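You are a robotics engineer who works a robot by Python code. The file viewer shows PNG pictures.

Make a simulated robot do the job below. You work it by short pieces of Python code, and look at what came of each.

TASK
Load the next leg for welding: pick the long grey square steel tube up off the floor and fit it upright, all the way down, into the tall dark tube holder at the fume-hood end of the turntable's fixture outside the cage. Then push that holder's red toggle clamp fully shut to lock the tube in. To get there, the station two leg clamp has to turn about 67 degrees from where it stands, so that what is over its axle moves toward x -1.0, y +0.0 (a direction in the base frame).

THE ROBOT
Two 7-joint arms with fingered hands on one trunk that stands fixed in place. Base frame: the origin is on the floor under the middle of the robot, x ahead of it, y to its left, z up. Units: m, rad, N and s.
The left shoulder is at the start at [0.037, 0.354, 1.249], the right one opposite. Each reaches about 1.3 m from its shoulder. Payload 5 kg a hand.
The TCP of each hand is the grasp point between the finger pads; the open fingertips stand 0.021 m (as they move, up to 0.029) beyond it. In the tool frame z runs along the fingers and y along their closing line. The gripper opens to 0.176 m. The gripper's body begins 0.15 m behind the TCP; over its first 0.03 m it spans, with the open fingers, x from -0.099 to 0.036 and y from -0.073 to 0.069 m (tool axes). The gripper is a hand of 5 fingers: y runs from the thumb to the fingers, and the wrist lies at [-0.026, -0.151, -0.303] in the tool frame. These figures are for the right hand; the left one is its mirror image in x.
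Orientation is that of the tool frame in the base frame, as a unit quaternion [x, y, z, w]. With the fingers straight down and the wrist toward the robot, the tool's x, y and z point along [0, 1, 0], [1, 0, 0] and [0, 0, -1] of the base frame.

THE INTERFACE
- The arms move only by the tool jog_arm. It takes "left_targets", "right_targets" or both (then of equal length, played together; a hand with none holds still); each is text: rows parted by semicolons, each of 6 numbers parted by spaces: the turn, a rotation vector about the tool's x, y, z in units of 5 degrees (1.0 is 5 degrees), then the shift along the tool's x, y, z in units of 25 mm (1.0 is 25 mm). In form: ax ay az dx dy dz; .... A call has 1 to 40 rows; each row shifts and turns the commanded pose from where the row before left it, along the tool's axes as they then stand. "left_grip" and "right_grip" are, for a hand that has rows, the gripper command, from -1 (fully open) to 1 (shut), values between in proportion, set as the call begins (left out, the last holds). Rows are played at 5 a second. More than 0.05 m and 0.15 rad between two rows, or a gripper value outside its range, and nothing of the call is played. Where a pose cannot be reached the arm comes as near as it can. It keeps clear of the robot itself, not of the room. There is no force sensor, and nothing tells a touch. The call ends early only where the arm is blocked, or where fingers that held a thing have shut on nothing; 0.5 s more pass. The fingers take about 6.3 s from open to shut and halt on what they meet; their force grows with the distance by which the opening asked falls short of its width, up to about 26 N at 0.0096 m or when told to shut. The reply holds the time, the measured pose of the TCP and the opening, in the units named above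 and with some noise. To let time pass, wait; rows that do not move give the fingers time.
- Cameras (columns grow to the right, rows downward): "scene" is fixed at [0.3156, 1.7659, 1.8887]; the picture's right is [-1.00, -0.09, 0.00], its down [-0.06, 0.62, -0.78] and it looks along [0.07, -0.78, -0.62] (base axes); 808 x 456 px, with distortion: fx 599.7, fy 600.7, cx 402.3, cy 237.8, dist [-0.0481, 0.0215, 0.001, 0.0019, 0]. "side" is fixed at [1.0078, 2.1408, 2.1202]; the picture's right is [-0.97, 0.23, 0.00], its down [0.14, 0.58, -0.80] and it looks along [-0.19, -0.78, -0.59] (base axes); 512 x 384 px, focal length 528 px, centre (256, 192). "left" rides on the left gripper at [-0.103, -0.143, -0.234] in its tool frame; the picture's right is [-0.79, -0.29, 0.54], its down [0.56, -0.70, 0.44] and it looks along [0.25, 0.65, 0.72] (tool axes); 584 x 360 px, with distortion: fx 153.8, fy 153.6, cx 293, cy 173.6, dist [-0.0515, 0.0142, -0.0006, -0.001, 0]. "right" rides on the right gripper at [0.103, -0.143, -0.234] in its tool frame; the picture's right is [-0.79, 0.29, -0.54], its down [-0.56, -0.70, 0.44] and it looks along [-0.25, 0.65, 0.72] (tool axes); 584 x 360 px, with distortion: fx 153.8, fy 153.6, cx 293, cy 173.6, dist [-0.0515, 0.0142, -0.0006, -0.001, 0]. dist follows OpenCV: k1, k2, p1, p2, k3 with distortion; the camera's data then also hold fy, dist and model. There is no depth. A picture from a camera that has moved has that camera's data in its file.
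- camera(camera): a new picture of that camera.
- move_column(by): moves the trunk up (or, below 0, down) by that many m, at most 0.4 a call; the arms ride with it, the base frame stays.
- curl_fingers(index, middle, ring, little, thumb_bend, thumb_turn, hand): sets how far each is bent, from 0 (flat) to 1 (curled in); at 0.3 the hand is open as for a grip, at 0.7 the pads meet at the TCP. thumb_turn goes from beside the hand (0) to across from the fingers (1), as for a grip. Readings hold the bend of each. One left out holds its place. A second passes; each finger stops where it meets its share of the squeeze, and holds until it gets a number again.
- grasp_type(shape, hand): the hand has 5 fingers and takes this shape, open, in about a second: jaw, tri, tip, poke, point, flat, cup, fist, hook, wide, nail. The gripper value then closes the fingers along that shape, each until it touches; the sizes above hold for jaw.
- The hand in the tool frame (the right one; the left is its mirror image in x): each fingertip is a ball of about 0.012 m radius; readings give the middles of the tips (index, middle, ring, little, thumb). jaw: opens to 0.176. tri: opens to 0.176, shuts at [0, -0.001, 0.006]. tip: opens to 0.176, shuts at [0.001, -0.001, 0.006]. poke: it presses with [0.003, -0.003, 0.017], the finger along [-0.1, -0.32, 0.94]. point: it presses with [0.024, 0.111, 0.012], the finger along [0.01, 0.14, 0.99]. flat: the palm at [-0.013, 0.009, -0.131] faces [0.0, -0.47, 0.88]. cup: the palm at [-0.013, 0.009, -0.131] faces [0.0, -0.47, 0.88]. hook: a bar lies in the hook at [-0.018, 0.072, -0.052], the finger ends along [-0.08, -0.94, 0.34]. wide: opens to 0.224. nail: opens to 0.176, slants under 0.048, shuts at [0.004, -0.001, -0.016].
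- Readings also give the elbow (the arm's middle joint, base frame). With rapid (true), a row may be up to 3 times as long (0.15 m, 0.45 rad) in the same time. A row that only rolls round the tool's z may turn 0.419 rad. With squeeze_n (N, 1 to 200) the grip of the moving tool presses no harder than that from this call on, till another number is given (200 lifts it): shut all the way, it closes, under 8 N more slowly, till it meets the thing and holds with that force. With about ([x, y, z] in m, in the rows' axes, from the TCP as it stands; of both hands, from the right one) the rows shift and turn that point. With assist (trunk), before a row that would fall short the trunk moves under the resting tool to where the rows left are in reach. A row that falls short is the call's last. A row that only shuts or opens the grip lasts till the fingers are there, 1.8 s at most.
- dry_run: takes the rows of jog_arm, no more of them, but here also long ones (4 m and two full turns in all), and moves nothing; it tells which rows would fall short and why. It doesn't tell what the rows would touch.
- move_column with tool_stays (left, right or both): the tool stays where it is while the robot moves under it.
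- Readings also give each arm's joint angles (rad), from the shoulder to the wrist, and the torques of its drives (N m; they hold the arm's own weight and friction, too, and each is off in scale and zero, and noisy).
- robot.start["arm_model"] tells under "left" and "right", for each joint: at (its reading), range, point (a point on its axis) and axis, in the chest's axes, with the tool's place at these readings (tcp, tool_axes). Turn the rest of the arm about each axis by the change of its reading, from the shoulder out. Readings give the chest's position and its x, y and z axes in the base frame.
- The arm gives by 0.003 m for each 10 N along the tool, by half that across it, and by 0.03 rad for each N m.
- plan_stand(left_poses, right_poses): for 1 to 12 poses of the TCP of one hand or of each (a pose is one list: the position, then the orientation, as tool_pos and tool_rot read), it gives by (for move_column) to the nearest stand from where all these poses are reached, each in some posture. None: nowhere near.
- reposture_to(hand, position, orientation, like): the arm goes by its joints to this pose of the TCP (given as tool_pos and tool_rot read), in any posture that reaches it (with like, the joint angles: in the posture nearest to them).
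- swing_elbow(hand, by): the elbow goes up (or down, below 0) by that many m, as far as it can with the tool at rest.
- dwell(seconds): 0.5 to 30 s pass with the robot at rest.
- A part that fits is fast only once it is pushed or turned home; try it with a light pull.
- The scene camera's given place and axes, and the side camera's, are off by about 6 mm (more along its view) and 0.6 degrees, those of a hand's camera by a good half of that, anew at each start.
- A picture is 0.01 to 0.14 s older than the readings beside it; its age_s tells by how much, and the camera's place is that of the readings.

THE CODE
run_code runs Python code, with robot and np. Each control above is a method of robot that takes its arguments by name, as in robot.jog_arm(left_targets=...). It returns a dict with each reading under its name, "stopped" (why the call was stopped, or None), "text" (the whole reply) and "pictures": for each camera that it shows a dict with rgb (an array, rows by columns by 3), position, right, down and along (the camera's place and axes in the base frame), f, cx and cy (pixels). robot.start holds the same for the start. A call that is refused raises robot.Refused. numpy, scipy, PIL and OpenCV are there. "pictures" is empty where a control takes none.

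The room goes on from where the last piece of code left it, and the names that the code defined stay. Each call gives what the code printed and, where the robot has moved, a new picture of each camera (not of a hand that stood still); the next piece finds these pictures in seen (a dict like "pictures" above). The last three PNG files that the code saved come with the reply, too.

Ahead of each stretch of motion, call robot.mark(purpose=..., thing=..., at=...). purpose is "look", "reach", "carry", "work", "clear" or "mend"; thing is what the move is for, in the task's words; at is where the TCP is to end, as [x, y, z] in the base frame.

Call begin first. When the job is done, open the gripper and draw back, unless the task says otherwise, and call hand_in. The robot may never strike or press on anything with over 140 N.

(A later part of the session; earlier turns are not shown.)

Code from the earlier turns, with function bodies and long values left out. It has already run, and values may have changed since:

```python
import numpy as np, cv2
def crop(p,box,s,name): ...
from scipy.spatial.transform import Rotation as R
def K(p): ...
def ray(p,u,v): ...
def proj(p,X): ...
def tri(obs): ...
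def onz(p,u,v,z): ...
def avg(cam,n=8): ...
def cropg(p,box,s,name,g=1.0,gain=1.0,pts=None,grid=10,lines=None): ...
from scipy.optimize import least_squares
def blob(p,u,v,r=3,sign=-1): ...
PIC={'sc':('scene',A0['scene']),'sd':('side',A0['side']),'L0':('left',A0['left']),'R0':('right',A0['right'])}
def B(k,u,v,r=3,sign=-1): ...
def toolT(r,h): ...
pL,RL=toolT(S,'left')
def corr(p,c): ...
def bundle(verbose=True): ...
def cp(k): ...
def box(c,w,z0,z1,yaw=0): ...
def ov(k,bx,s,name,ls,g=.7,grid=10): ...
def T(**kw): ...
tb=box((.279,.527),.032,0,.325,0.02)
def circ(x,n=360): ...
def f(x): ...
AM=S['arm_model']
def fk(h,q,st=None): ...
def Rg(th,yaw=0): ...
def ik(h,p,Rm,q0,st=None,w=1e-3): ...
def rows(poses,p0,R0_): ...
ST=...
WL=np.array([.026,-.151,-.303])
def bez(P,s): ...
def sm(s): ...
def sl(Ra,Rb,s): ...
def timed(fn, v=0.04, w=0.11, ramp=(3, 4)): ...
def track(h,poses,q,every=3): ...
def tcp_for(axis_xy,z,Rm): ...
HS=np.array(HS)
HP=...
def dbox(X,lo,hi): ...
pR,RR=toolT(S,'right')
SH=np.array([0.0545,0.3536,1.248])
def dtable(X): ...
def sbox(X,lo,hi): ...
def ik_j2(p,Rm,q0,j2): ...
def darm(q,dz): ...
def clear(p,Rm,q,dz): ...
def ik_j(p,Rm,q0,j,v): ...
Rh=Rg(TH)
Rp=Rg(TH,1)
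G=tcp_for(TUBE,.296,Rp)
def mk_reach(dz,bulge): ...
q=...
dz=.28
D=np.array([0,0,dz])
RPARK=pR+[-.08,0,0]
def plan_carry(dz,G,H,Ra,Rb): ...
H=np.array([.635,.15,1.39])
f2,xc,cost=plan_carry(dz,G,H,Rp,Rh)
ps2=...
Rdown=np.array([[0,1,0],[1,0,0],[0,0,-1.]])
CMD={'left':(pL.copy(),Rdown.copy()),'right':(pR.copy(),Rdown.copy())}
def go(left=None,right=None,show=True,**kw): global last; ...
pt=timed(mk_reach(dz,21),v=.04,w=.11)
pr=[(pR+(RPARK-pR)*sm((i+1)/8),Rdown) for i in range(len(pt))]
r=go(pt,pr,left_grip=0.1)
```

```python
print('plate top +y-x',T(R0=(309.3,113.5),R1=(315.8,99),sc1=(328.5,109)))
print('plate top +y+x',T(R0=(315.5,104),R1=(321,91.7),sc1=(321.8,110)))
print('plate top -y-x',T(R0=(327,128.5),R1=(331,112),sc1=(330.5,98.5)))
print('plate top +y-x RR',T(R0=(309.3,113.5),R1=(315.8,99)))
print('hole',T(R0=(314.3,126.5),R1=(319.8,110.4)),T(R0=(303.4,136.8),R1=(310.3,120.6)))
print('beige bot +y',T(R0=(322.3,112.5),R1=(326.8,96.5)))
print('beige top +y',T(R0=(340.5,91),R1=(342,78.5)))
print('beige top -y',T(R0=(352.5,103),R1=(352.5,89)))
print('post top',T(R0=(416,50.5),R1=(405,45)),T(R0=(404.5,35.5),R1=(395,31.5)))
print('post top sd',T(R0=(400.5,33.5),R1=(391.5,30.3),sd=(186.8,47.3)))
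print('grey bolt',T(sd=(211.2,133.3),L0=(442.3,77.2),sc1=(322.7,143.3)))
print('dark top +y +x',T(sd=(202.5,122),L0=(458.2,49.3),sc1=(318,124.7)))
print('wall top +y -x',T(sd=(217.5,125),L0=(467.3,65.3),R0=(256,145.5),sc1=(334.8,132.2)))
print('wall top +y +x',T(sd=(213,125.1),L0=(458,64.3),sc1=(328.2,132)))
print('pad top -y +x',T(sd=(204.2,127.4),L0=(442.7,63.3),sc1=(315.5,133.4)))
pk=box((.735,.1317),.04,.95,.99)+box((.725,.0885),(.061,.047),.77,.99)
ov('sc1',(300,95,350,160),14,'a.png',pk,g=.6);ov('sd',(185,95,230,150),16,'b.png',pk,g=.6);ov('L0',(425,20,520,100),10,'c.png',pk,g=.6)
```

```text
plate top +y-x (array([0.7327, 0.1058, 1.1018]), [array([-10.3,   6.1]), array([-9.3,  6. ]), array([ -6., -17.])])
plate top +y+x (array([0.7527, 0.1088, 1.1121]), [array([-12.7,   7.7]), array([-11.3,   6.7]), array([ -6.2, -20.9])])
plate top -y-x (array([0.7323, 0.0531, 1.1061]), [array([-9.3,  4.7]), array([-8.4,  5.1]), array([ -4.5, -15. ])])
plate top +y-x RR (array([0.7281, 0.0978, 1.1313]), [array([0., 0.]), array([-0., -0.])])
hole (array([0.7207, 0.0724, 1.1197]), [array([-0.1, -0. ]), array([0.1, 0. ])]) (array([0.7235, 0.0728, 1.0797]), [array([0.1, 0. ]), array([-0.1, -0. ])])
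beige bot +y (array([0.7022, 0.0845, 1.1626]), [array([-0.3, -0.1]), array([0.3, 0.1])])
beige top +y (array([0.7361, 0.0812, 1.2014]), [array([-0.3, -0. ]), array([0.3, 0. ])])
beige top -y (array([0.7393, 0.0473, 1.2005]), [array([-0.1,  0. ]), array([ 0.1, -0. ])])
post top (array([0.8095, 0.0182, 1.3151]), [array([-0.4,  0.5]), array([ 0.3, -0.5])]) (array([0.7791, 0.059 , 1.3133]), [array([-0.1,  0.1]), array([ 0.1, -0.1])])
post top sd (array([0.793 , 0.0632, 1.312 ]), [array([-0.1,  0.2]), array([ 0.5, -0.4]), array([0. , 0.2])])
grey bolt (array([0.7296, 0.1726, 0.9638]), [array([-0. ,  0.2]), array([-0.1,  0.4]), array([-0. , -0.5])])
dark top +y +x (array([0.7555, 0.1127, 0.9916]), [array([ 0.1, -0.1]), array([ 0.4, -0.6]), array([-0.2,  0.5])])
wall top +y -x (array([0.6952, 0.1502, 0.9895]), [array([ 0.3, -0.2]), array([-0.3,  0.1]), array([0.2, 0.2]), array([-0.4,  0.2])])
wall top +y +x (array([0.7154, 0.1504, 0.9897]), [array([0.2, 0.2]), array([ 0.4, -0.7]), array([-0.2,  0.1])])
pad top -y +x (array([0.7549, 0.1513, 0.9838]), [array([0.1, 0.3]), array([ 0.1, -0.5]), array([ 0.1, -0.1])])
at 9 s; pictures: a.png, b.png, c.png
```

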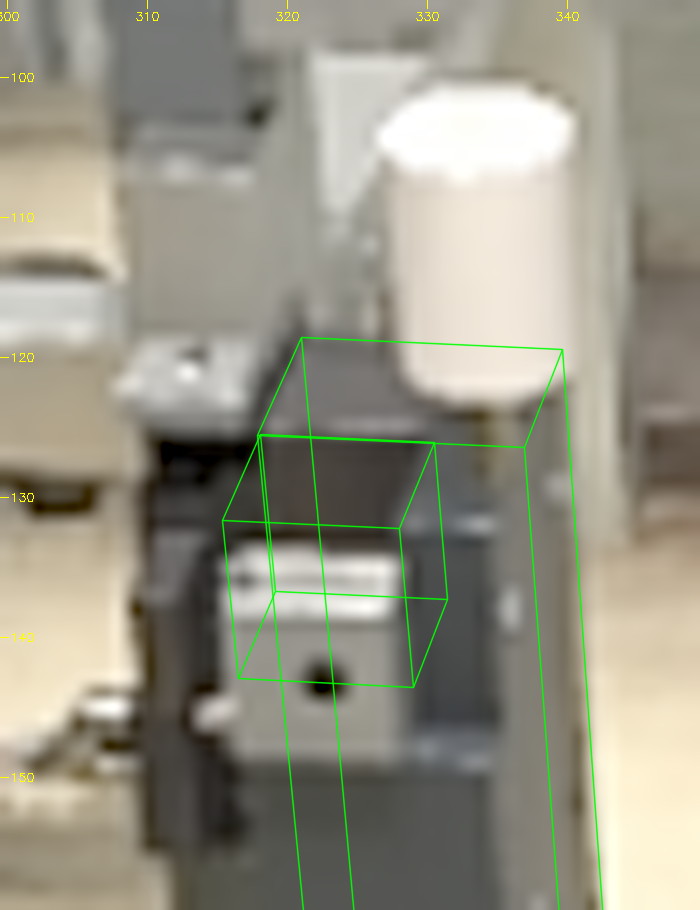

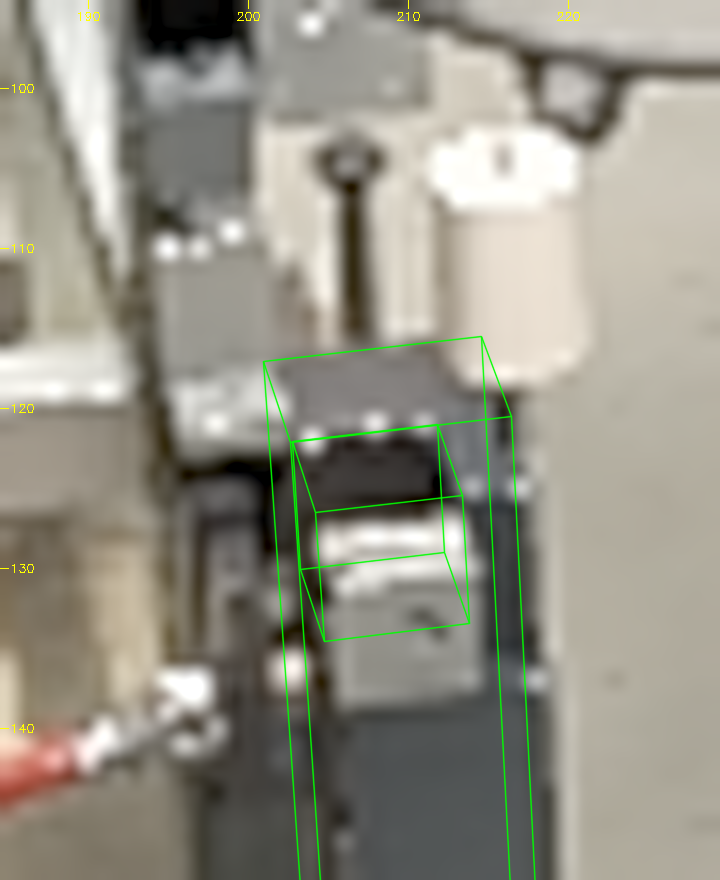

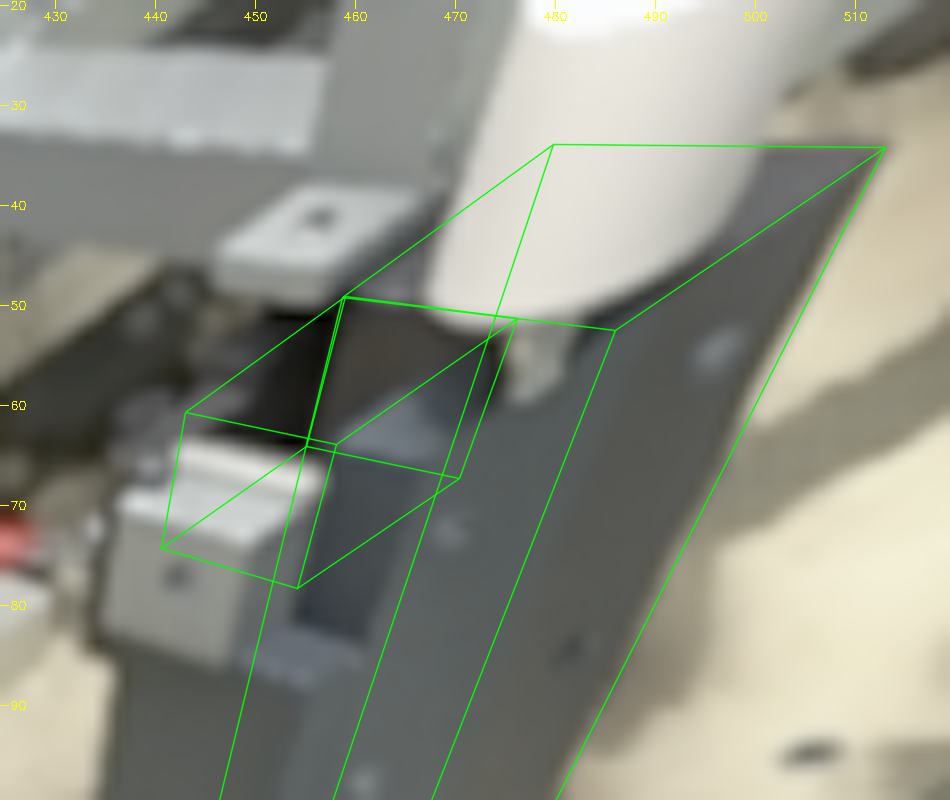

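```python
PIC['sd1']=('side',avg('side'))
cropg(cp('sc1'),(295,65,365,130),14,'a.png',g=1.2,grid=5)
cropg(cp('sd1'),(178,70,228,125),18,'b.png',g=1.2,grid=5)
p=dict(cp('R0'));p['rgbf']=np.clip((p['rgbf']-40)*2.6,0,255);cropg(p,(275,70,365,160),11,'c.png',g=1,grid=5)
```

```text
at 9 s; pictures: a.png, b.png, c.png
```

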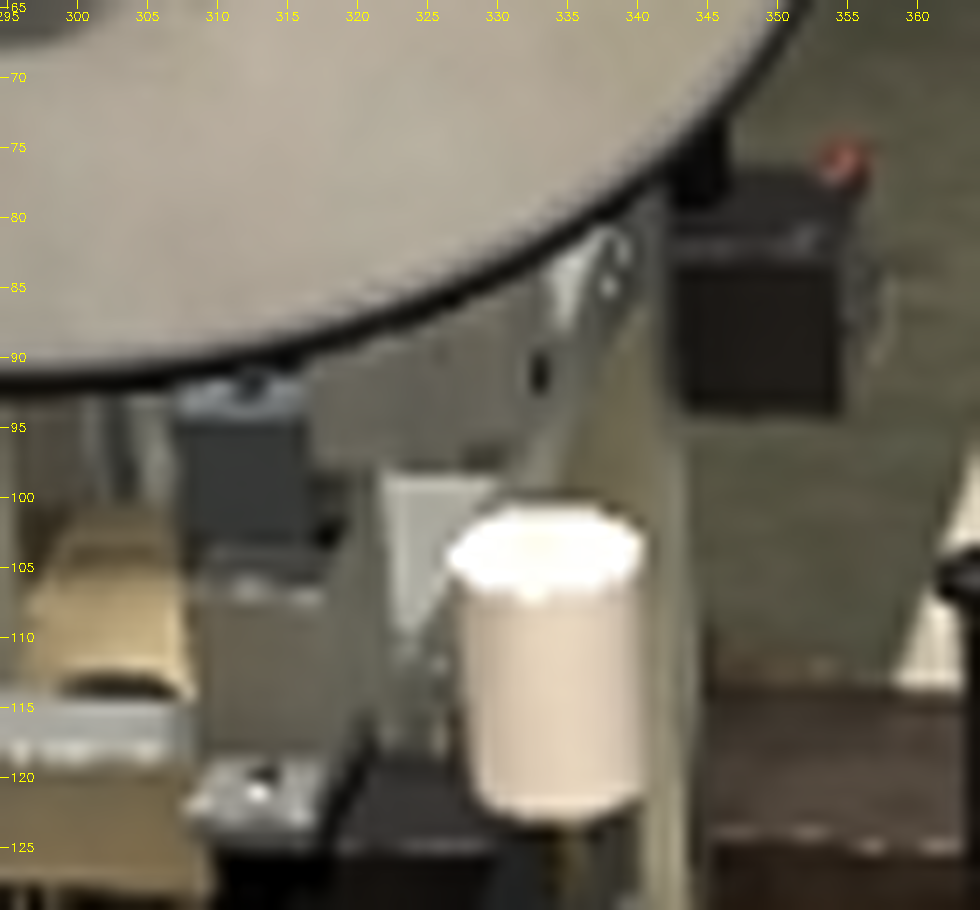

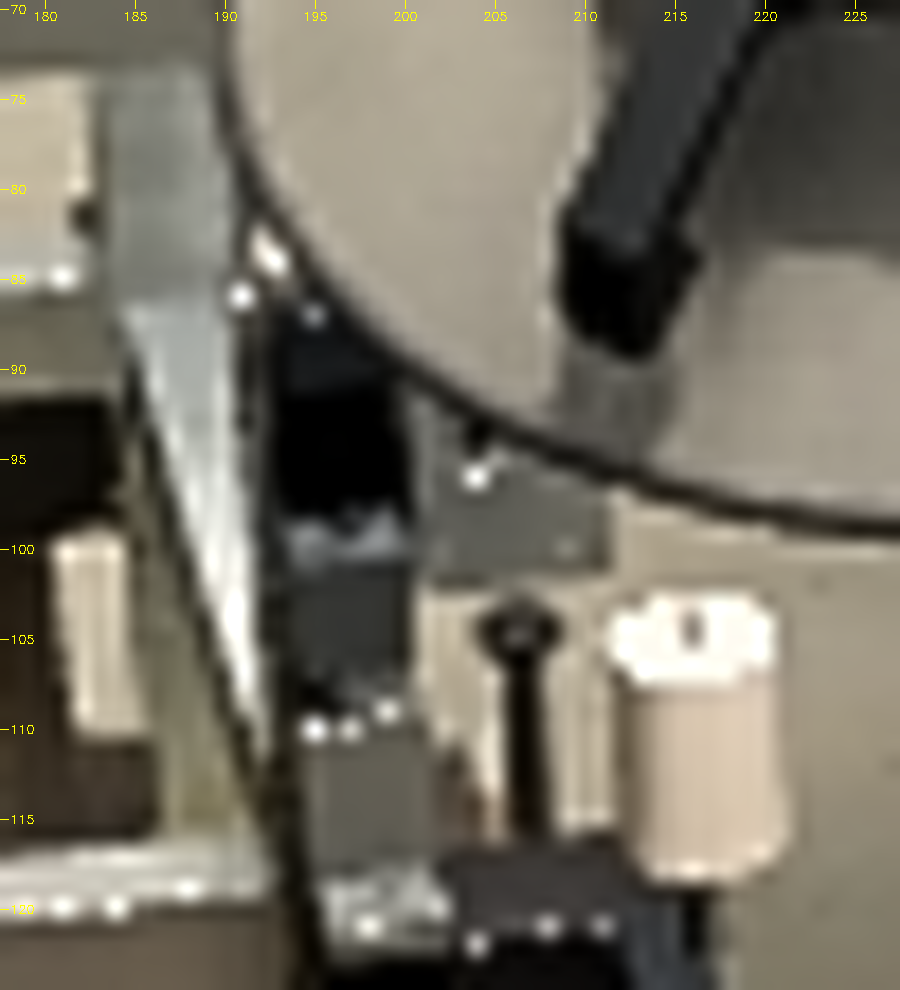

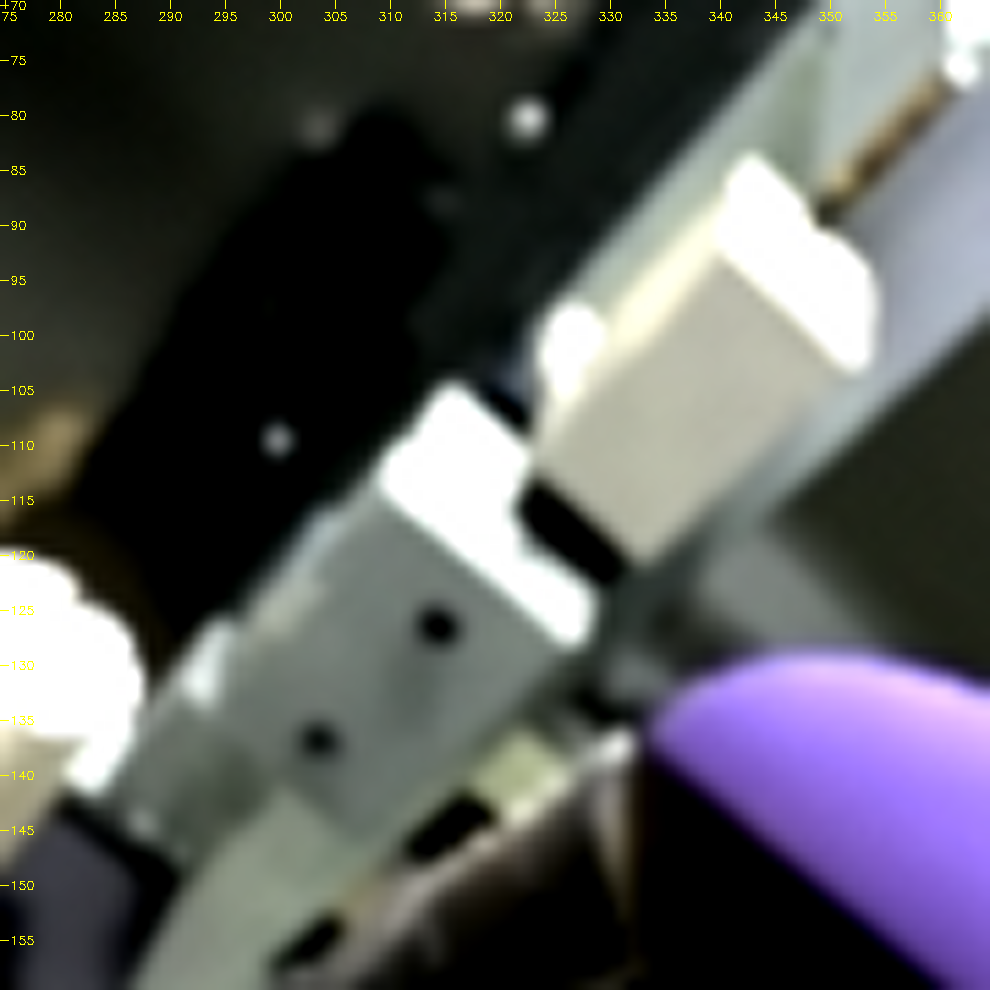

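```python
print('low hole',T(R0=(303.4,136.8),R1=(310.3,120.6),sc1=(333,91.2)))
print('bot +y -x',T(R0=(293.5,136),sc1=(330.7,97.8),sd1=(211.4,101.4)))
print('bot +y -x (fixed only)',T(sc1=(330.7,97.8),sd1=(211.4,101.4)))
def onx(p,u,v,x):
    o,d=ray(p,u,v);return (o+d*(x-o[0])/d[0]).round(4)
def ony(p,u,v,y):
    o,d=ray(p,u,v);return (o+d*(y-o[1])/d[1]).round(4)
xb=T(R0=(303.4,136.8),R1=(310.3,120.6),sc1=(333,91.2))[0][0]
for n,uv in dict(topy=(309.2,113.7),topmy=(327,128.5),botmy=(306.5,146),boty=(293.5,136),hole2=(314.3,126.5)).items(): print(n,onx(cp('R0'),*uv,xb))
for n,uv in dict(topy=(340,91.5),topmy=(352.5,103.3),botmy=(333,120.5),boty=(322.5,112.5)).items(): print('beige',n,onx(cp('R0'),*uv,.72),onx(cp('R0'),*uv,.74))
print(ony(cp('sc1'),330.7,97.8,.098),ony(cp('sd1'),211.4,101.4,.098))
blk=box((.736,.076),(.04,.046),1.075,1.137)
ov('sc1',(295,65,365,130),12,'a.png',blk,g=1);ov('R0',(275,70,365,160),10,'b.png',blk,g=.8);ov('L0',(440,0,584,70),8,'c.png',blk,g=.8)
```

```text
low hole (array([0.7066, 0.0757, 1.0906]), [array([0.1, 0.4]), array([ 0.3, -0.6]), array([0.1, 0.3])])
bot +y -x (array([0.71  , 0.0936, 1.0758]), [array([ 0.5, -0.6]), array([0.5, 0.6]), array([-0.2, -0.1])])
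bot +y -x (fixed only) (array([0.7102, 0.1   , 1.0798]), [array([-0. ,  0.4]), array([-0. , -0.3])])
topy [0.7066 0.1004 1.1417]
topmy [0.7066 0.0535 1.1426]
botmy [0.7066 0.0561 1.0767]
boty [0.7066 0.0942 1.0761]
hole2 [0.7066 0.0752 1.1276]
beige topy [0.72   0.0836 1.205 ] [0.74   0.0801 1.1995]
beige topmy [0.72   0.052  1.2055] [0.74   0.0465 1.2001]
beige botmy [0.72   0.0535 1.1575] [0.74   0.0481 1.1489]
beige boty [0.72   0.0804 1.1553] [0.74   0.0767 1.1466]
[0.7105 0.098  1.08  ] [0.7099 0.098  1.0775]
at 9 s; pictures: a.png, b.png, c.png
```

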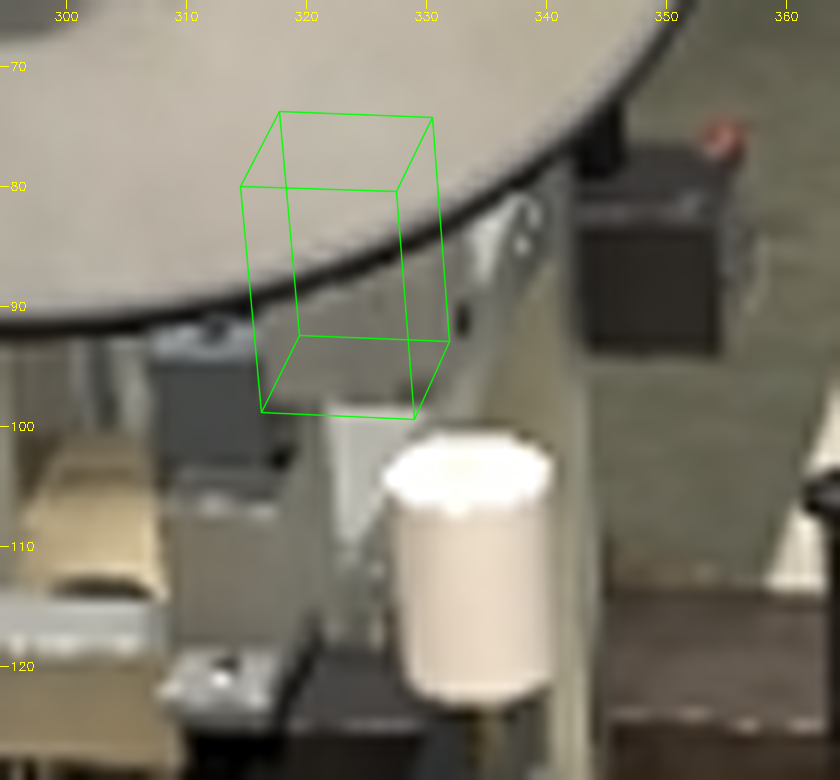

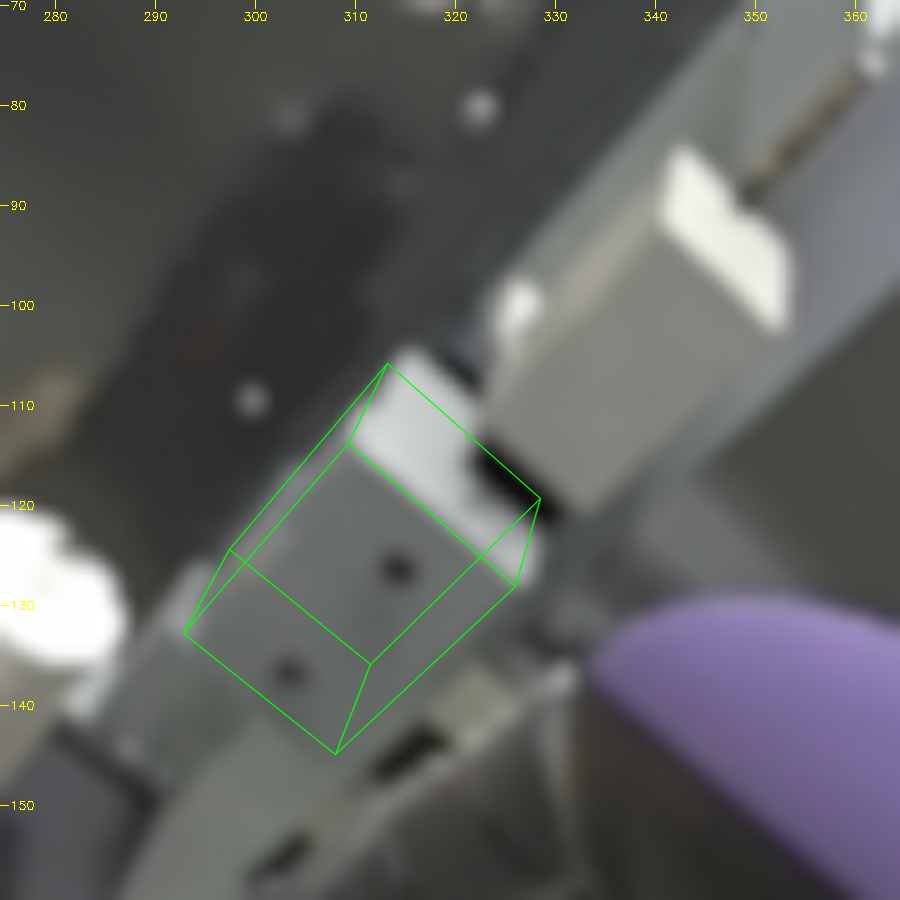

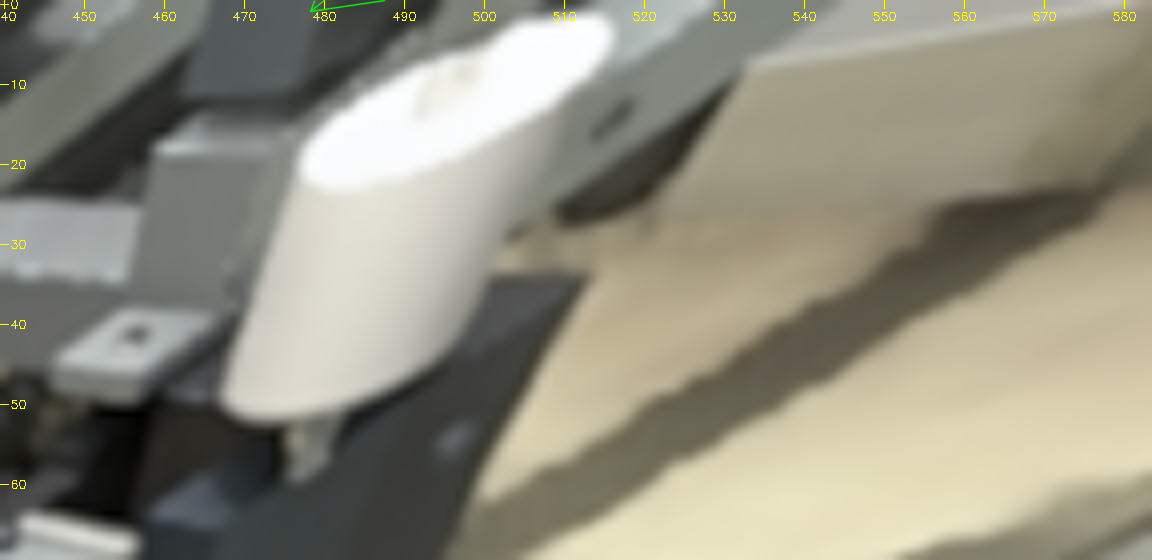

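```python
def ik_el(p,Rm,q0,el):
    lo,hi=np.array(AM['left']['range']).T
    def f(q):
        a,b,P=fk('left',q,ST);return np.r_[a-p,.3*R.from_matrix(b@Rm.T).as_rotvec(),.02*(P[3]-el)]
    s=least_squares(f,np.clip(q0,lo+1e-3,hi-1e-3),bounds=(lo,hi));return s.x,np.linalg.norm(s.fun[:6])
for dz in [0,.2]:
  for el in [(.45,.45,.95),(.4,.6,1.1),(.4,.7,1.3),(.35,.65,1.5),(.25,.55,1.7),(.2,.35,1.75)]:
    o=[];q=np.array([1.5,.6,-1.2,1.8,1.8,-1.7,.8])
    for z in [1.40,1.32,1.24,1.16,1.095]:
        p=np.array([.735,.132,z]);q,e=ik_el(p+[0,0,dz],Rdown,q,np.array(el));o.append((clear(p,Rdown,q,dz)[0],round(e,3)))
    print(dz,el,o,q.round(2),(fk('left',q,ST)[2][3]-[0,0,dz]).round(2))
Rp=Rg(90,1);G=np.array([.279,.5265,.316])
p0,R0_=CMD['left']
def f1(s): return bez([p0,[.27,.527,.52],G+[0,0,.06]],s),sl(R0_,Rp,s)
pt=timed(f1);print(len(pt))
q=track('left',pt+[(G,Rp)],last['left_joint angles'],2)
def f2(s): return bez([G,G+[0,0,.25],[.50,.62,.75],[.60,.62,1.05],[.42,.36,1.3],[.50,.17,1.42],[.66,.135,1.41]],s),sl(Rp,Rdown,sm((s-.03)/.55))
ps2=[f2(s) for s in np.linspace(0,1,20)[1:]]+[(np.array([.735,.132,z]),Rdown) for z in [1.40,1.25,1.09]]
print(robot.dry_run(left_targets=rows(pt+[(G,Rp)]+ps2,p0,R0_))['text'].split('\n')[0])
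for i,(p,Rm) in enumerate(ps2):
    q,e=ik('left',p,Rm,q,ST);print(i+len(pt)+2,p.round(3),q.round(2),'%.3f'%e,clear(p,Rm,q,0),fk('left',q,ST)[2][3].round(2))
```

```text
0 (0.45, 0.45, 0.95) [(0.015, 0.0), (0.001, 0.0), (0.0, 0.0), (0.001, 0.0), (0.01, 0.0)] [ 1.34  0.41 -0.87  1.99  0.79 -2.01  1.08] [0.51 0.52 1.13]
0 (0.4, 0.6, 1.1) [(0.015, 0.0), (0.001, 0.0), (0.0, 0.0), (0.001, 0.0), (0.004, 0.0)] [ 1.38  0.44 -0.92  1.99  0.84 -1.97  1.12] [0.51 0.54 1.15]
0 (0.4, 0.7, 1.3) [(0.028, 0.0), (0.027, 0.0), (0.025, 0.0), (0.001, 0.0), (0.001, 0.0)] [ 1.83  0.6  -1.46  1.99  1.16 -1.59  1.37] [0.48 0.6  1.33]
0 (0.35, 0.65, 1.5) [(0.084, 0.0), (0.083, 0.0), (0.073, 0.0), (0.061, 0.0), (0.023, 0.0)] [ 2.29  0.53 -2.    1.99  1.38 -1.18  1.5 ] [0.42 0.58 1.5 ]
0 (0.25, 0.55, 1.7) [(0.171, 0.0), (0.162, 0.0), (0.15, 0.0), (0.104, 0.0), (0.067, 0.0)] [ 2.66  0.27 -2.46  1.99  1.63 -0.72  1.54] [0.34 0.46 1.64]
0 (0.2, 0.35, 1.75) [(0.207, 0.0), (0.195, 0.0), (0.162, 0.0), (0.113, 0.0), (0.08, 0.0)] [ 2.73  0.17 -2.57  1.99  1.72 -0.59  1.52] [0.32 0.42 1.67]
0.2 (0.45, 0.45, 0.95) [(0.033, 0.0), (0.0, 0.0), (0.0, 0.0), (0.0, 0.0), (0.007, 0.0)] [ 1.76  0.41 -0.95  1.77  1.13 -2.01  1.11] [0.52 0.52 1.12]
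0.2 (0.4, 0.6, 1.1) [(0.033, 0.0), (0.0, 0.0), (0.0, 0.0), (0.0, 0.0), (0.007, 0.0)] [ 1.76  0.41 -0.95  1.77  1.13 -2.01  1.11] [0.52 0.52 1.12]
0.2 (0.4, 0.7, 1.3) [(0.034, 0.0), (0.0, 0.0), (0.0, 0.0), (0.0, 0.0), (0.001, 0.0)] [ 1.95  0.5  -1.21  1.77  1.31 -1.81  1.19] [0.48 0.56 1.2 ]
0.2 (0.35, 0.65, 1.5) [(0.106, 0.0), (0.089, 0.0), (0.063, 0.0), (0.022, 0.0), (0.001, 0.0)] [ 2.34  0.54 -1.7   1.77  1.58 -1.45  1.23] [0.4  0.58 1.33]
0.2 (0.25, 0.55, 1.7) [(0.17, 0.0), (0.153, 0.0), (0.129, 0.0), (0.082, 0.0), (0.056, 0.0)] [ 2.78  0.35 -2.3   1.77  1.98 -0.99  1.13] [0.28 0.5  1.47]
0.2 (0.2, 0.35, 1.75) [(0.212, 0.0), (0.187, 0.0), (0.148, 0.0), (0.105, 0.0), (0.079, 0.0)] [ 2.95  0.16 -2.57  1.77  2.3  -0.76  0.94] [0.22 0.41 1.52]
16
0 [0.244 0.526 0.649] [-1.15  0.36  0.46  1.99 -0.68  0.93 -0.44] e0.000 elb [-0.37  0.55  1.06] wr [-0.04  0.67  0.76]
2 [0.249 0.527 0.622] [-1.15  0.41  0.44  2.01 -0.77  0.84 -0.27] e0.000 elb [-0.36  0.57  1.07] wr [-0.02  0.67  0.77]
4 [0.257 0.527 0.578] [-1.15  0.56  0.38  2.04 -0.9   0.67  0.01] e0.000 elb [-0.32  0.63  1.08] wr [0.03 0.67 0.78]
6 [0.263 0.527 0.534] [-1.14  0.81  0.26  2.03 -0.95  0.49  0.28] e0.000 elb [-0.25  0.72  1.1 ] wr [0.08 0.67 0.78]
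8 [0.269 0.527 0.49 ] [-1.05  1.09  0.07  1.99 -0.96  0.34  0.56] e0.000 elb [-0.14  0.8   1.12] wr [0.14 0.68 0.77]
10 [0.274 0.527 0.445] [-0.71  1.25 -0.29  1.9  -1.08  0.35  0.91] e0.000 elb [-0.04  0.82  1.11] wr [0.2  0.68 0.74]
12 [0.277 0.527 0.404] [-0.41  1.19 -0.49  1.78 -1.29  0.56  1.23] e0.000 elb [-0.01  0.81  1.06] wr [0.26 0.68 0.71]
14 [0.279 0.527 0.381] [-0.28  1.13 -0.56  1.69 -1.35  0.69  1.33] e0.000 elb [0.   0.8  1.02] wr [0.3  0.68 0.68]
16 [0.279 0.526 0.316] [-0.19  1.   -0.6   1.51 -1.37  0.76  1.25] e0.000 elb [0.01 0.76 0.96] wr [0.3  0.68 0.62]
left hand would fall short: row 36, 37, 38, 39 (row 36: joint 2 at its end (1 is at the shoulder); short by 0.047 m and 0.0 rad; another posture of the arm reaches the last pose; with assist the robot looks for a place from which the rows are in reach)
18 [0.287 0.53  0.393] [-0.25  1.15 -0.57  1.7  -1.34  0.71  1.36] 0.000 (0.609, 0.634, 0.5) [0.01 0.8  1.03]
19 [0.308 0.538 0.467] [-0.32  1.31 -0.51  1.84 -1.25  0.63  1.47] 0.000 (0.549, 0.568, 0.496) [0.03 0.83 1.1 ]
20 [0.337 0.547 0.539] [-0.37  1.51 -0.49  1.95 -1.05  0.47  1.52] 0.000 (0.488, 0.507, 0.49) [0.06 0.85 1.19]
21 [0.369 0.555 0.613] [-0.21  1.71 -0.66  2.06 -0.74  0.3   1.48] 0.000 (0.43, 0.449, 0.48) [0.1  0.85 1.28]
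22 [0.4   0.56  0.687] [-0.05  1.85 -0.78  2.17 -0.57  0.18  1.58] 0.000 (0.38, 0.391, 0.468) [0.1  0.84 1.36]
23 [0.429 0.559 0.761] [ 0.01  2.01 -0.78  2.28 -0.43  0.05  1.72] 0.000 (0.333, 0.334, 0.452) [0.09 0.82 1.43]
24 [0.454 0.552 0.837] [ 0.03  2.18 -0.71  2.39 -0.26 -0.07  1.87] 0.000 (0.283, 0.275, 0.433) [0.1  0.78 1.51]
25 [0.473 0.537 0.912] [ 0.05  2.38 -0.62  2.48 -0.08 -0.15  2.03] 0.000 (0.234, 0.212, 0.41) [0.09 0.71 1.59]
26 [0.486 0.514 0.986] [ 0.1   2.57 -0.5   2.51  0.42 -0.11  1.88] 0.008 (0.196, 0.155, 0.383) [0.08 0.64 1.66]
27 [0.495 0.483 1.057] [ 0.24  2.57 -0.32  2.51  1.57 -0.3   0.97] 0.012 (0.2, 0.094, 0.353) [0.02 0.64 1.66]
28 [0.5   0.445 1.125] [ 0.34  2.57 -0.14  2.51  1.8  -0.48  0.94] 0.002 (0.23, 0.039, 0.318) [-0.02  0.63  1.66]
29 [0.503 0.402 1.189] [ 0.37  2.56  0.05  2.46  2.01 -0.62  0.88] 0.000 (0.226, -0.007, 0.279) [-0.03  0.62  1.66]
30 [0.507 0.356 1.246] [ 0.35  2.57  0.24  2.38  2.14 -0.76  0.89] 0.000 (0.228, -0.008, 0.237) [-0.02  0.62  1.67]
31 [0.514 0.308 1.296] [ 0.28  2.57  0.43  2.28  2.2  -0.88  0.93] 0.000 (0.235, -0.009, 0.222) [0.   0.61 1.67]
32 [0.527 0.261 1.339] [ 0.17  2.57  0.62  2.17  2.2  -1.    1.  ] 0.000 (0.245, 0.013, 0.183) [0.05 0.61 1.68]
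33 [0.547 0.218 1.372] [ 0.02  2.57  0.81  2.06  2.15 -1.13  1.07] 0.000 (0.245, 0.03, 0.143) [0.11 0.6  1.68]
34 [0.575 0.18  1.395] [-0.18  2.57  1.03  1.95  2.05 -1.27  1.15] 0.000 (0.234, 0.048, 0.105) [0.18 0.6  1.66]
35 [0.613 0.152 1.408] [-0.45  2.57  1.33  1.84  1.88 -1.47  1.21] 0.000 (0.188, 0.062, 0.071) [0.28 0.6  1.62]
36 [0.66  0.135 1.41 ] [-0.7   2.57  1.57  1.77  1.71 -1.59  1.21] 0.013 (0.128, 0.071, 0.041) [0.36 0.59 1.56]
37 [0.735 0.132 1.4  ] [-0.78  2.57  1.57  1.69  1.62 -1.53  1.13] 0.030 (0.086, 0.082, 0.034) [0.39 0.59 1.53]
38 [0.735 0.132 1.25 ] [-0.97  2.57  1.57  1.85  1.45 -1.52  1.28] 0.005 (0.056, 0.065, -0.033) [0.43 0.59 1.47]
39 [0.735 0.132 1.09 ] [-1.13  2.55  1.46  2.    1.24 -1.42  1.44] 0.000 (0.0, 0.088, -0.04) [0.46 0.6  1.4 ]
at 9 s; pictures: scene, side
```

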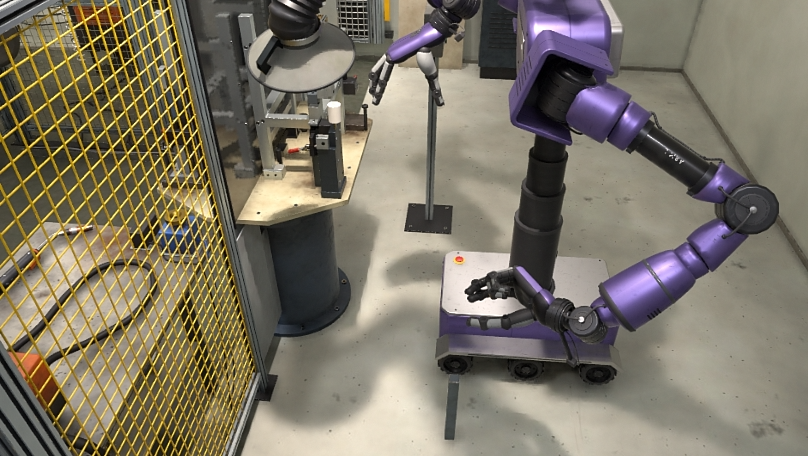

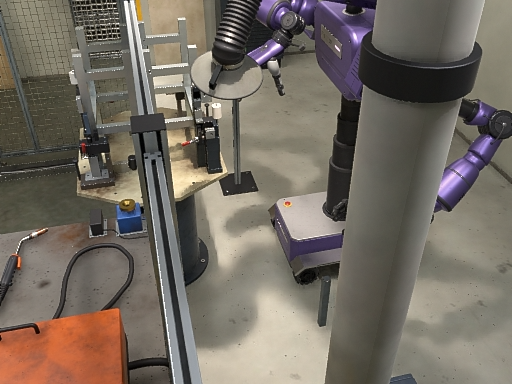

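```python
Rp=R.from_euler('z',1,degrees=True).as_matrix()@Rdown
def f1(s): return bez([p0,[.30,.527,.52],G+[0,0,.06]],s),sl(R0_,Rp,s)
pt=timed(f1,w=.125);print(len(pt))
q=track('left',pt+[(G,Rp)],last['left_joint angles'],2);qpick=q
pRn,RRn=toolT(last,'right');PR=fk('right',last['right_joint angles'],ST)[2]
RS=np.vstack([np.c_[pRn+(HS[:,:3]*[-1,1,1])@RRn.T,HS[:,3]]]+[np.r_[pRn+RRn@np.array(t),.025] for t in last['right_fingertips']]+[np.r_[PR[3]+(PR[5]-PR[3])*s,.08] for s in np.linspace(0,.85,6)])
def dright(p,Rm):
    c=np.vstack([p+HS[:,:3]@Rm.T,p+np.outer(np.linspace(0,-.316,12),[0,0,1])]);r=np.r_[HS[:,3],[.023]*12]
    return (np.linalg.norm(c[:,None]-RS[:,:3],axis=2)-RS[:,3]-r[:,None]).min()
def plan_carry(G,H,Ra,Rb):
    ss=np.linspace(0,1,50)
    def path(x):
        P=[G,G+[0,0,.14]]+list(x.reshape(-1,3))+[H]
        return lambda s:(bez(P,s),sl(Ra,Rb,s))
    def f(x):
        fn=path(x);ps=[fn(s) for s in ss];out=[]
        X=np.array([p for p,_ in ps])
        for p,Rm in ps:
            c=p+HS[:,:3]@Rm.T
            dh=(np.linalg.norm(c[:,None]-HP[:300],axis=2).min(1)-HS[:,3]).min()
            out+=[30*max(0,.42-np.linalg.norm(p+Rm@WL-SH)),10*max(0,.07-dh),10*max(0,.07-dright(p,Rm))]
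        return np.r_[out,np.diff(X,axis=0).ravel()*2,np.diff(X,2,axis=0).ravel()*30]
    x0=np.r_[.55,.65,.6,.7,.5,.95,.4,.35,1.15]
    s=least_squares(f,x0,max_nfev=25);return path(s.x),s.x,s.cost
H=np.array([.56,.20,1.41])
f2,xc,cost=plan_carry(G,H,Rp,Rdown);print(xc.round(3),cost)
ps2=[f2(s) for s in np.linspace(0,1,17)[1:]]+[(np.array([.735,.132,z]),Rdown) for z in [1.41,1.25,1.09]]
print(robot.dry_run(left_targets=rows(pt+[(G,Rp)]+ps2,p0,R0_))['text'].split('\n')[0])
for i,(p,Rm) in enumerate(ps2):
    q,e=ik('left',p,Rm,q,ST);print(i+len(pt)+2,p.round(3),q.round(2),'%.3f'%e,clear(p,Rm,q,0),round(dright(p,Rm),3),fk('left',q,ST)[2][3].round(2))
```

```text
20
0 [0.245 0.526 0.65 ] [-1.15  0.36  0.45  1.98 -0.65  0.93 -0.46] e0.000 elb [-0.37  0.54  1.06] wr [-0.04  0.67  0.76]
2 [0.253 0.526 0.63 ] [-1.14  0.35  0.41  1.99 -0.62  0.83 -0.37] e0.000 elb [-0.37  0.54  1.06] wr [-0.04  0.65  0.75]
4 [0.264 0.527 0.597] [-1.12  0.34  0.35  2.01 -0.59  0.66 -0.23] e0.000 elb [-0.37  0.53  1.05] wr [-0.03  0.62  0.74]
6 [0.272 0.527 0.564] [-1.09  0.35  0.29  2.03 -0.54  0.48 -0.1 ] e0.000 elb [-0.36  0.54  1.03] wr [-0.01  0.59  0.73]
8 [0.279 0.527 0.53 ] [-1.06  0.38  0.22  2.04 -0.48  0.29  0.03] e0.000 elb [-0.35  0.55  1.02] wr [0.01 0.57 0.73]
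10 [0.283 0.527 0.496] [-1.02  0.42  0.16  2.05 -0.39  0.1   0.14] e0.000 elb [-0.33  0.56  1.01] wr [0.03 0.55 0.72]
12 [0.285 0.527 0.462] [-0.96  0.46  0.11  2.04 -0.27 -0.08  0.25] e0.000 elb [-0.31  0.58  0.99] wr [0.06 0.54 0.71]
14 [0.284 0.527 0.428] [-0.9   0.49  0.06  2.01 -0.14 -0.24  0.35] e0.000 elb [-0.29  0.59  0.97] wr [0.09 0.54 0.7 ]
16 [0.282 0.527 0.397] [-0.83  0.53  0.03  1.97 -0.01 -0.36  0.43] e0.000 elb [-0.26  0.61  0.95] wr [0.11 0.54 0.69]
18 [0.279 0.527 0.379] [-0.79  0.54  0.01  1.94  0.07 -0.41  0.47] e0.000 elb [-0.25  0.61  0.94] wr [0.13 0.55 0.68]
20 [0.279 0.526 0.316] [-0.7   0.51 -0.04  1.78  0.06 -0.34  0.46] e0.000 elb [-0.23  0.59  0.91] wr [0.13 0.55 0.62]
[ 0.447  0.712  0.542  0.667  0.558  0.817  0.804 -0.125  1.117] 0.6562994857560616
every row is in reach
22 [0.285 0.532 0.358] [-0.75  0.55 -0.01  1.88  0.09 -0.4   0.48] 0.000 (0.728, 0.729, 0.504) 0.588 [-0.24  0.61  0.93]
23 [0.303 0.546 0.399] [-0.78  0.61  0.03  1.96  0.14 -0.46  0.5 ] 0.000 (0.693, 0.687, 0.506) 0.562 [-0.23  0.64  0.95]
24 [0.33  0.559 0.442] [-0.79  0.68  0.07  2.04  0.2  -0.53  0.52] 0.000 (0.645, 0.639, 0.503) 0.535 [-0.21  0.67  0.97]
25 [0.366 0.568 0.488] [-0.77  0.76  0.11  2.11  0.27 -0.61  0.54] 0.000 (0.591, 0.583, 0.493) 0.504 [-0.19  0.7   0.98]
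26 [0.407 0.568 0.538] [-0.73  0.83  0.14  2.17  0.34 -0.72  0.56] 0.000 (0.529, 0.519, 0.471) 0.465 [-0.16  0.73  0.99]
27 [0.451 0.554 0.594] [-0.64  0.89  0.14  2.24  0.4  -0.86  0.6 ] 0.000 (0.459, 0.446, 0.436) 0.418 [-0.12  0.75  0.99]
28 [0.498 0.526 0.657] [-0.47  0.95  0.1   2.31  0.46 -1.03  0.64] 0.000 (0.383, 0.365, 0.387) 0.362 [-0.06  0.76  0.98]
29 [0.544 0.482 0.725] [-0.19  0.95 -0.02  2.37  0.52 -1.26  0.68] 0.000 (0.301, 0.278, 0.327) 0.3 [0.01 0.76 0.96]
30 [0.587 0.425 0.798] [ 0.15  0.86 -0.18  2.4   0.55 -1.53  0.7 ] 0.000 (0.218, 0.192, 0.256) 0.234 [0.11 0.73 0.92]
31 [0.624 0.358 0.877] [ 0.48  0.71 -0.34  2.38  0.56 -1.81  0.73] 0.000 (0.135, 0.115, 0.179) 0.162 [0.24 0.67 0.91]
32 [0.653 0.286 0.96 ] [ 0.79  0.58 -0.5   2.33  0.6  -2.01  0.83] 0.000 (0.069, 0.06, 0.102) 0.073 [0.36 0.61 0.95]
33 [0.67  0.216 1.047] [ 1.19  0.6  -0.79  2.23  0.83 -2.01  1.11] 0.000 (0.021, 0.053, 0.033) 0.036 [0.45 0.61 1.08]
34 [0.673 0.159 1.136] [ 1.49  0.53 -0.95  2.12  1.02 -2.01  1.25] 0.000 (0.0, 0.053, 0.006) 0.075 [0.5  0.58 1.2 ]
35 [0.659 0.127 1.227] [ 1.73  0.48 -1.02  2.03  1.2  -2.01  1.33] 0.000 (0.0, 0.062, 0.015) 0.068 [0.51 0.56 1.3 ]
36 [0.622 0.134 1.318] [ 1.94  0.5  -1.04  1.97  1.4  -2.01  1.36] 0.000 (0.053, 0.064, 0.052) 0.055 [0.48 0.56 1.39]
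37 [0.56 0.2  1.41] [ 2.16  0.63 -1.07  1.95  1.63 -2.01  1.31] 0.000 (0.126, 0.048, 0.129) 0.105 [0.41 0.62 1.47]
38 [0.735 0.132 1.41 ] [ 2.12  0.44 -1.21  1.57  1.41 -1.85  1.08] 0.000 (0.039, 0.084, 0.043) 0.138 [0.46 0.53 1.47]
39 [0.735 0.132 1.25 ] [ 1.94  0.53 -1.28  1.84  1.3  -1.74  1.24] 0.000 (0.026, 0.065, -0.033) 0.132 [0.48 0.58 1.39]
40 [0.735 0.132 1.09 ] [ 1.76  0.59 -1.39  2.    1.12 -1.63  1.35] 0.000 (0.0, 0.088, -0.04) 0.085 [0.49 0.6  1.3 ]
at 9 s; pictures: scene, side
```

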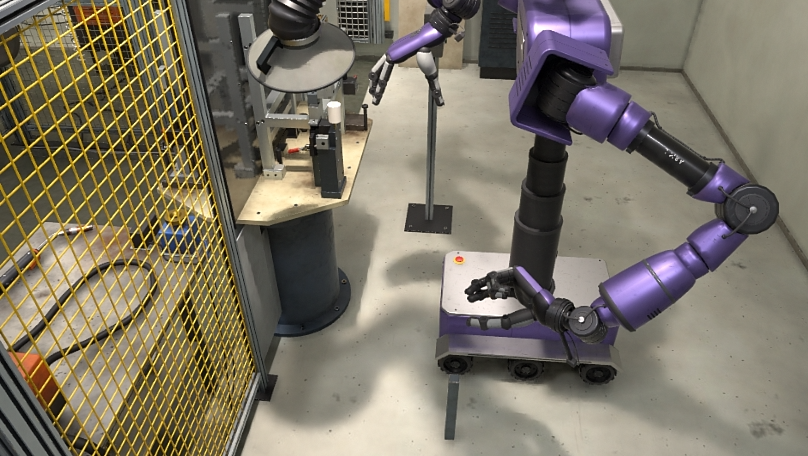

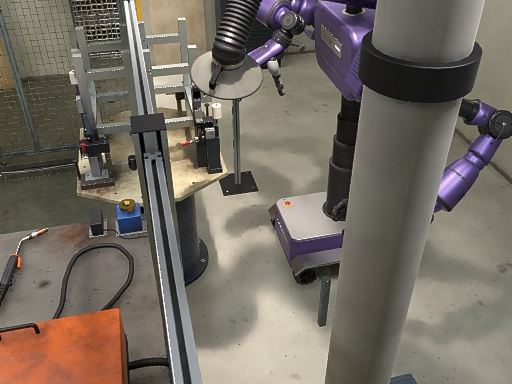

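```python
dz=.2;D=np.array([0,0,dz]);RS0=RS.copy();RS=RS0-[0,0,dz,0]
def f1(s): return bez([p0-D,[.275,.527,.42],G+[0,0,.05]],s),sl(R0_,Rp,s)
pt=timed(f1,w=.13,ramp=(2,3));print(len(pt))
up=lambda l:[(p+D,Rm) for p,Rm in l]
q=track('left',up(pt+[(G,Rp)]),last['left_joint angles'],3)
def plan_carry(G,H,Ra,Rb):
    ss=np.linspace(0,1,50)
    def path(x):
        P=[G,G+[0,0,.08]]+list(x.reshape(-1,3))+[H]
        return lambda s:(bez(P,s),sl(Ra,Rb,s))
    def f(x):
        fn=path(x);ps=[fn(s) for s in ss];out=[]
        X=np.array([p for p,_ in ps])
        for p,Rm in ps:
            c=p+HS[:,:3]@Rm.T
            dh=(np.linalg.norm(c[:,None]-HP[:300],axis=2).min(1)-HS[:,3]).min()
            w=p+Rm@WL
            out+=[30*max(0,.415-np.linalg.norm(w+D-SH)),10*max(0,.08-dh),10*max(0,.08-dright(p,Rm)),10*max(0,w[0]-.36)*sm((w[2]-1.1)/.2)]
        return np.r_[out,np.diff(X,axis=0).ravel()*2,np.diff(X,2,axis=0).ravel()*30]
    x0=np.r_[.55,.65,.55,.7,.5,.8,.45,.35,1.05]
    s=least_squares(f,x0,max_nfev=25);return path(s.x),s.x,s.cost
H=np.array([.50,.18,1.36])
f2,xc,cost=plan_carry(G,H,Rp,Rdown);print(xc.round(3),cost)
ps2=[f2(s) for s in np.linspace(0,1,19)[1:]]+[(np.array([.735,.132,z]),Rdown) for z in [1.41,1.25,1.09]]
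print(robot.dry_run(left_targets=rows(up(pt+[(G,Rp)]+ps2),p0,R0_))['text'].split('\n')[0])
for i,(p,Rm) in enumerate(ps2):
    q,e=ik('left',p+D,Rm,q,ST);print(i+len(pt)+2,p.round(3),q.round(2),'%.3f'%e,clear(p,Rm,q,dz),round(dright(p,Rm),3),(fk('left',q,ST)[2][3]-D).round(2))
```

```text
18
0 [0.245 0.526 0.653] [-1.15  0.34  0.46  1.99 -0.66  0.93 -0.43] e0.000 elb [-0.37  0.54  1.06] wr [-0.04  0.67  0.76]
3 [0.254 0.527 0.64 ] [-1.15  0.25  0.45  2.09 -0.73  0.74 -0.1 ] e0.000 elb [-0.39  0.49  1.06] wr [-0.04  0.62  0.78]
6 [0.264 0.527 0.625] [-1.15  0.2   0.42  2.2  -0.92  0.49  0.37] e0.000 elb [-0.39  0.47  1.05] wr [-0.02  0.58  0.81]
9 [0.271 0.527 0.608] [-1.13  0.22  0.39  2.3  -1.62  0.28  1.37] e0.000 elb [-0.39  0.48  1.04] wr [0.02 0.55 0.83]
12 [0.276 0.527 0.589] [-0.9  -0.06  0.54  2.36 -2.19  0.71  2.08] e0.000 elb [-0.34  0.34  0.94] wr [0.07 0.54 0.86]
15 [0.279 0.527 0.571] [-0.72 -0.13  0.61  2.37 -2.43  1.02  2.47] e0.000 elb [-0.28  0.31  0.88] wr [0.11 0.55 0.87]
18 [0.279 0.526 0.516] [-0.66 -0.15  0.6   2.26 -2.48  1.01  2.5 ] e0.000 elb [-0.26  0.3   0.86] wr [0.13 0.55 0.82]
[0.604 0.924 0.72  0.655 0.599 1.122 0.318 0.141 1.008] 0.22556193085272083
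left hand would fall short: row 26, 27, 28, 29, 30, 31, 32, 33, 34, 35, 36, 37, 38, 39, 40 (row 26: joint 6, 7 at its end (1 is at the shoulder); short by 0.011 m and 0.017 rad; another posture of the arm reaches the last pose; with assist the robot looks for a place from which the rows are in reach)
20 [0.288 0.537 0.345] [-0.65 -0.12  0.62  2.31 -2.48  1.08  2.54] 0.000 (0.752, 0.739, 0.506) 0.476 [-0.25  0.31  0.66]
21 [0.311 0.561 0.388] [-0.6  -0.05  0.67  2.35 -2.46  1.18  2.62] 0.000 (0.711, 0.694, 0.515) 0.466 [-0.24  0.35  0.64]
22 [0.343 0.591 0.441] [-0.52  0.06  0.72  2.39 -2.43  1.32  2.72] 0.000 (0.66, 0.637, 0.524) 0.459 [-0.2   0.41  0.62]
23 [0.38  0.62  0.503] [-0.42  0.2   0.77  2.4  -2.38  1.46  2.83] 0.000 (0.603, 0.573, 0.529) 0.456 [-0.15  0.48  0.61]
24 [0.417 0.641 0.57 ] [-0.31  0.34  0.79  2.41 -2.33  1.61  2.95] 0.000 (0.543, 0.505, 0.528) 0.426 [-0.1   0.55  0.61]
25 [0.45  0.652 0.641] [-0.11  0.42  0.81  2.4  -2.31  1.81  3.  ] 0.000 (0.478, 0.436, 0.52) 0.396 [-0.    0.58  0.61]
26 [0.479 0.65  0.712] [ 0.12  0.45  0.79  2.39 -2.32  2.01  3.  ] 0.010 (0.416, 0.368, 0.503) 0.365 [0.1  0.59 0.61]
27 [0.499 0.633 0.781] [ 0.2   0.49  0.79  2.4  -2.27  2.01  3.  ] 0.049 (0.388, 0.303, 0.479) 0.332 [0.13 0.61 0.62]
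28 [0.511 0.602 0.847] [ 0.28  0.5   0.77  2.43 -2.24  2.01  3.  ] 0.091 (0.364, 0.244, 0.446) 0.296 [0.16 0.62 0.64]
29 [0.515 0.559 0.909] [ 0.35  0.48  0.74  2.49 -2.23  2.01  3.  ] 0.134 (0.346, 0.191, 0.407) 0.258 [0.2  0.61 0.64]
30 [0.51  0.505 0.965] [ 0.45  0.46  0.7   2.51 -2.21  2.01  3.  ] 0.180 (0.324, 0.144, 0.363) 0.222 [0.24 0.6  0.65]
31 [0.498 0.443 1.016] [ 0.55  0.42  0.62  2.51 -2.19  2.01  3.  ] 0.228 (0.294, 0.119, 0.317) 0.195 [0.28 0.58 0.66]
32 [0.483 0.378 1.064] [ 0.66  0.34  0.51  2.51 -2.25  2.01  3.  ] 0.276 (0.255, 0.097, 0.269) 0.185 [0.34 0.54 0.68]
33 [0.467 0.314 1.109] [ 0.82 -0.02  0.19  2.51 -2.86  2.01  3.  ] 0.316 (0.192, 0.08, 0.223) 0.152 [0.42 0.35 0.7 ]
34 [0.455 0.257 1.157] [ 0.9  -0.12  0.14  2.51 -2.86  2.01  3.  ] 0.342 (0.177, 0.076, 0.205) 0.113 [0.44 0.3  0.74]
35 [0.451 0.211 1.21 ] [ 0.98 -0.2   0.1   2.51 -2.86  2.01  3.  ] 0.359 (0.167, 0.075, 0.209) 0.081 [0.46 0.26 0.77]
36 [0.464 0.183 1.275] [ 1.08 -0.24  0.09  2.51 -2.86  2.01  3.  ] 0.369 (0.166, 0.082, 0.212) 0.079 [0.48 0.24 0.82]
37 [0.5  0.18 1.36] [ 1.39 -0.16  0.05  2.22 -2.86  2.01  3.  ] 0.368 (0.07, 0.072, 0.176) 0.086 [0.54 0.27 0.96]
38 [0.735 0.132 1.41 ] [ 2.5  -0.2  -0.21  0.03 -2.86  1.94  3.  ] 0.127 (0.156, 0.084, 0.043) 0.195 [0.35 0.25 1.44]
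39 [0.735 0.132 1.25 ] [ 2.33 -0.22 -0.22  0.03 -2.86  1.95  3.  ] 0.181 (0.086, 0.065, -0.033) 0.152 [0.41 0.24 1.38]
40 [0.735 0.132 1.09 ] [ 2.14 -0.23 -0.22  0.03 -2.86  1.91  3.  ] 0.235 (0.044, 0.088, -0.04) 0.132 [0.47 0.23 1.31]
at 9 s; pictures: scene, side
```

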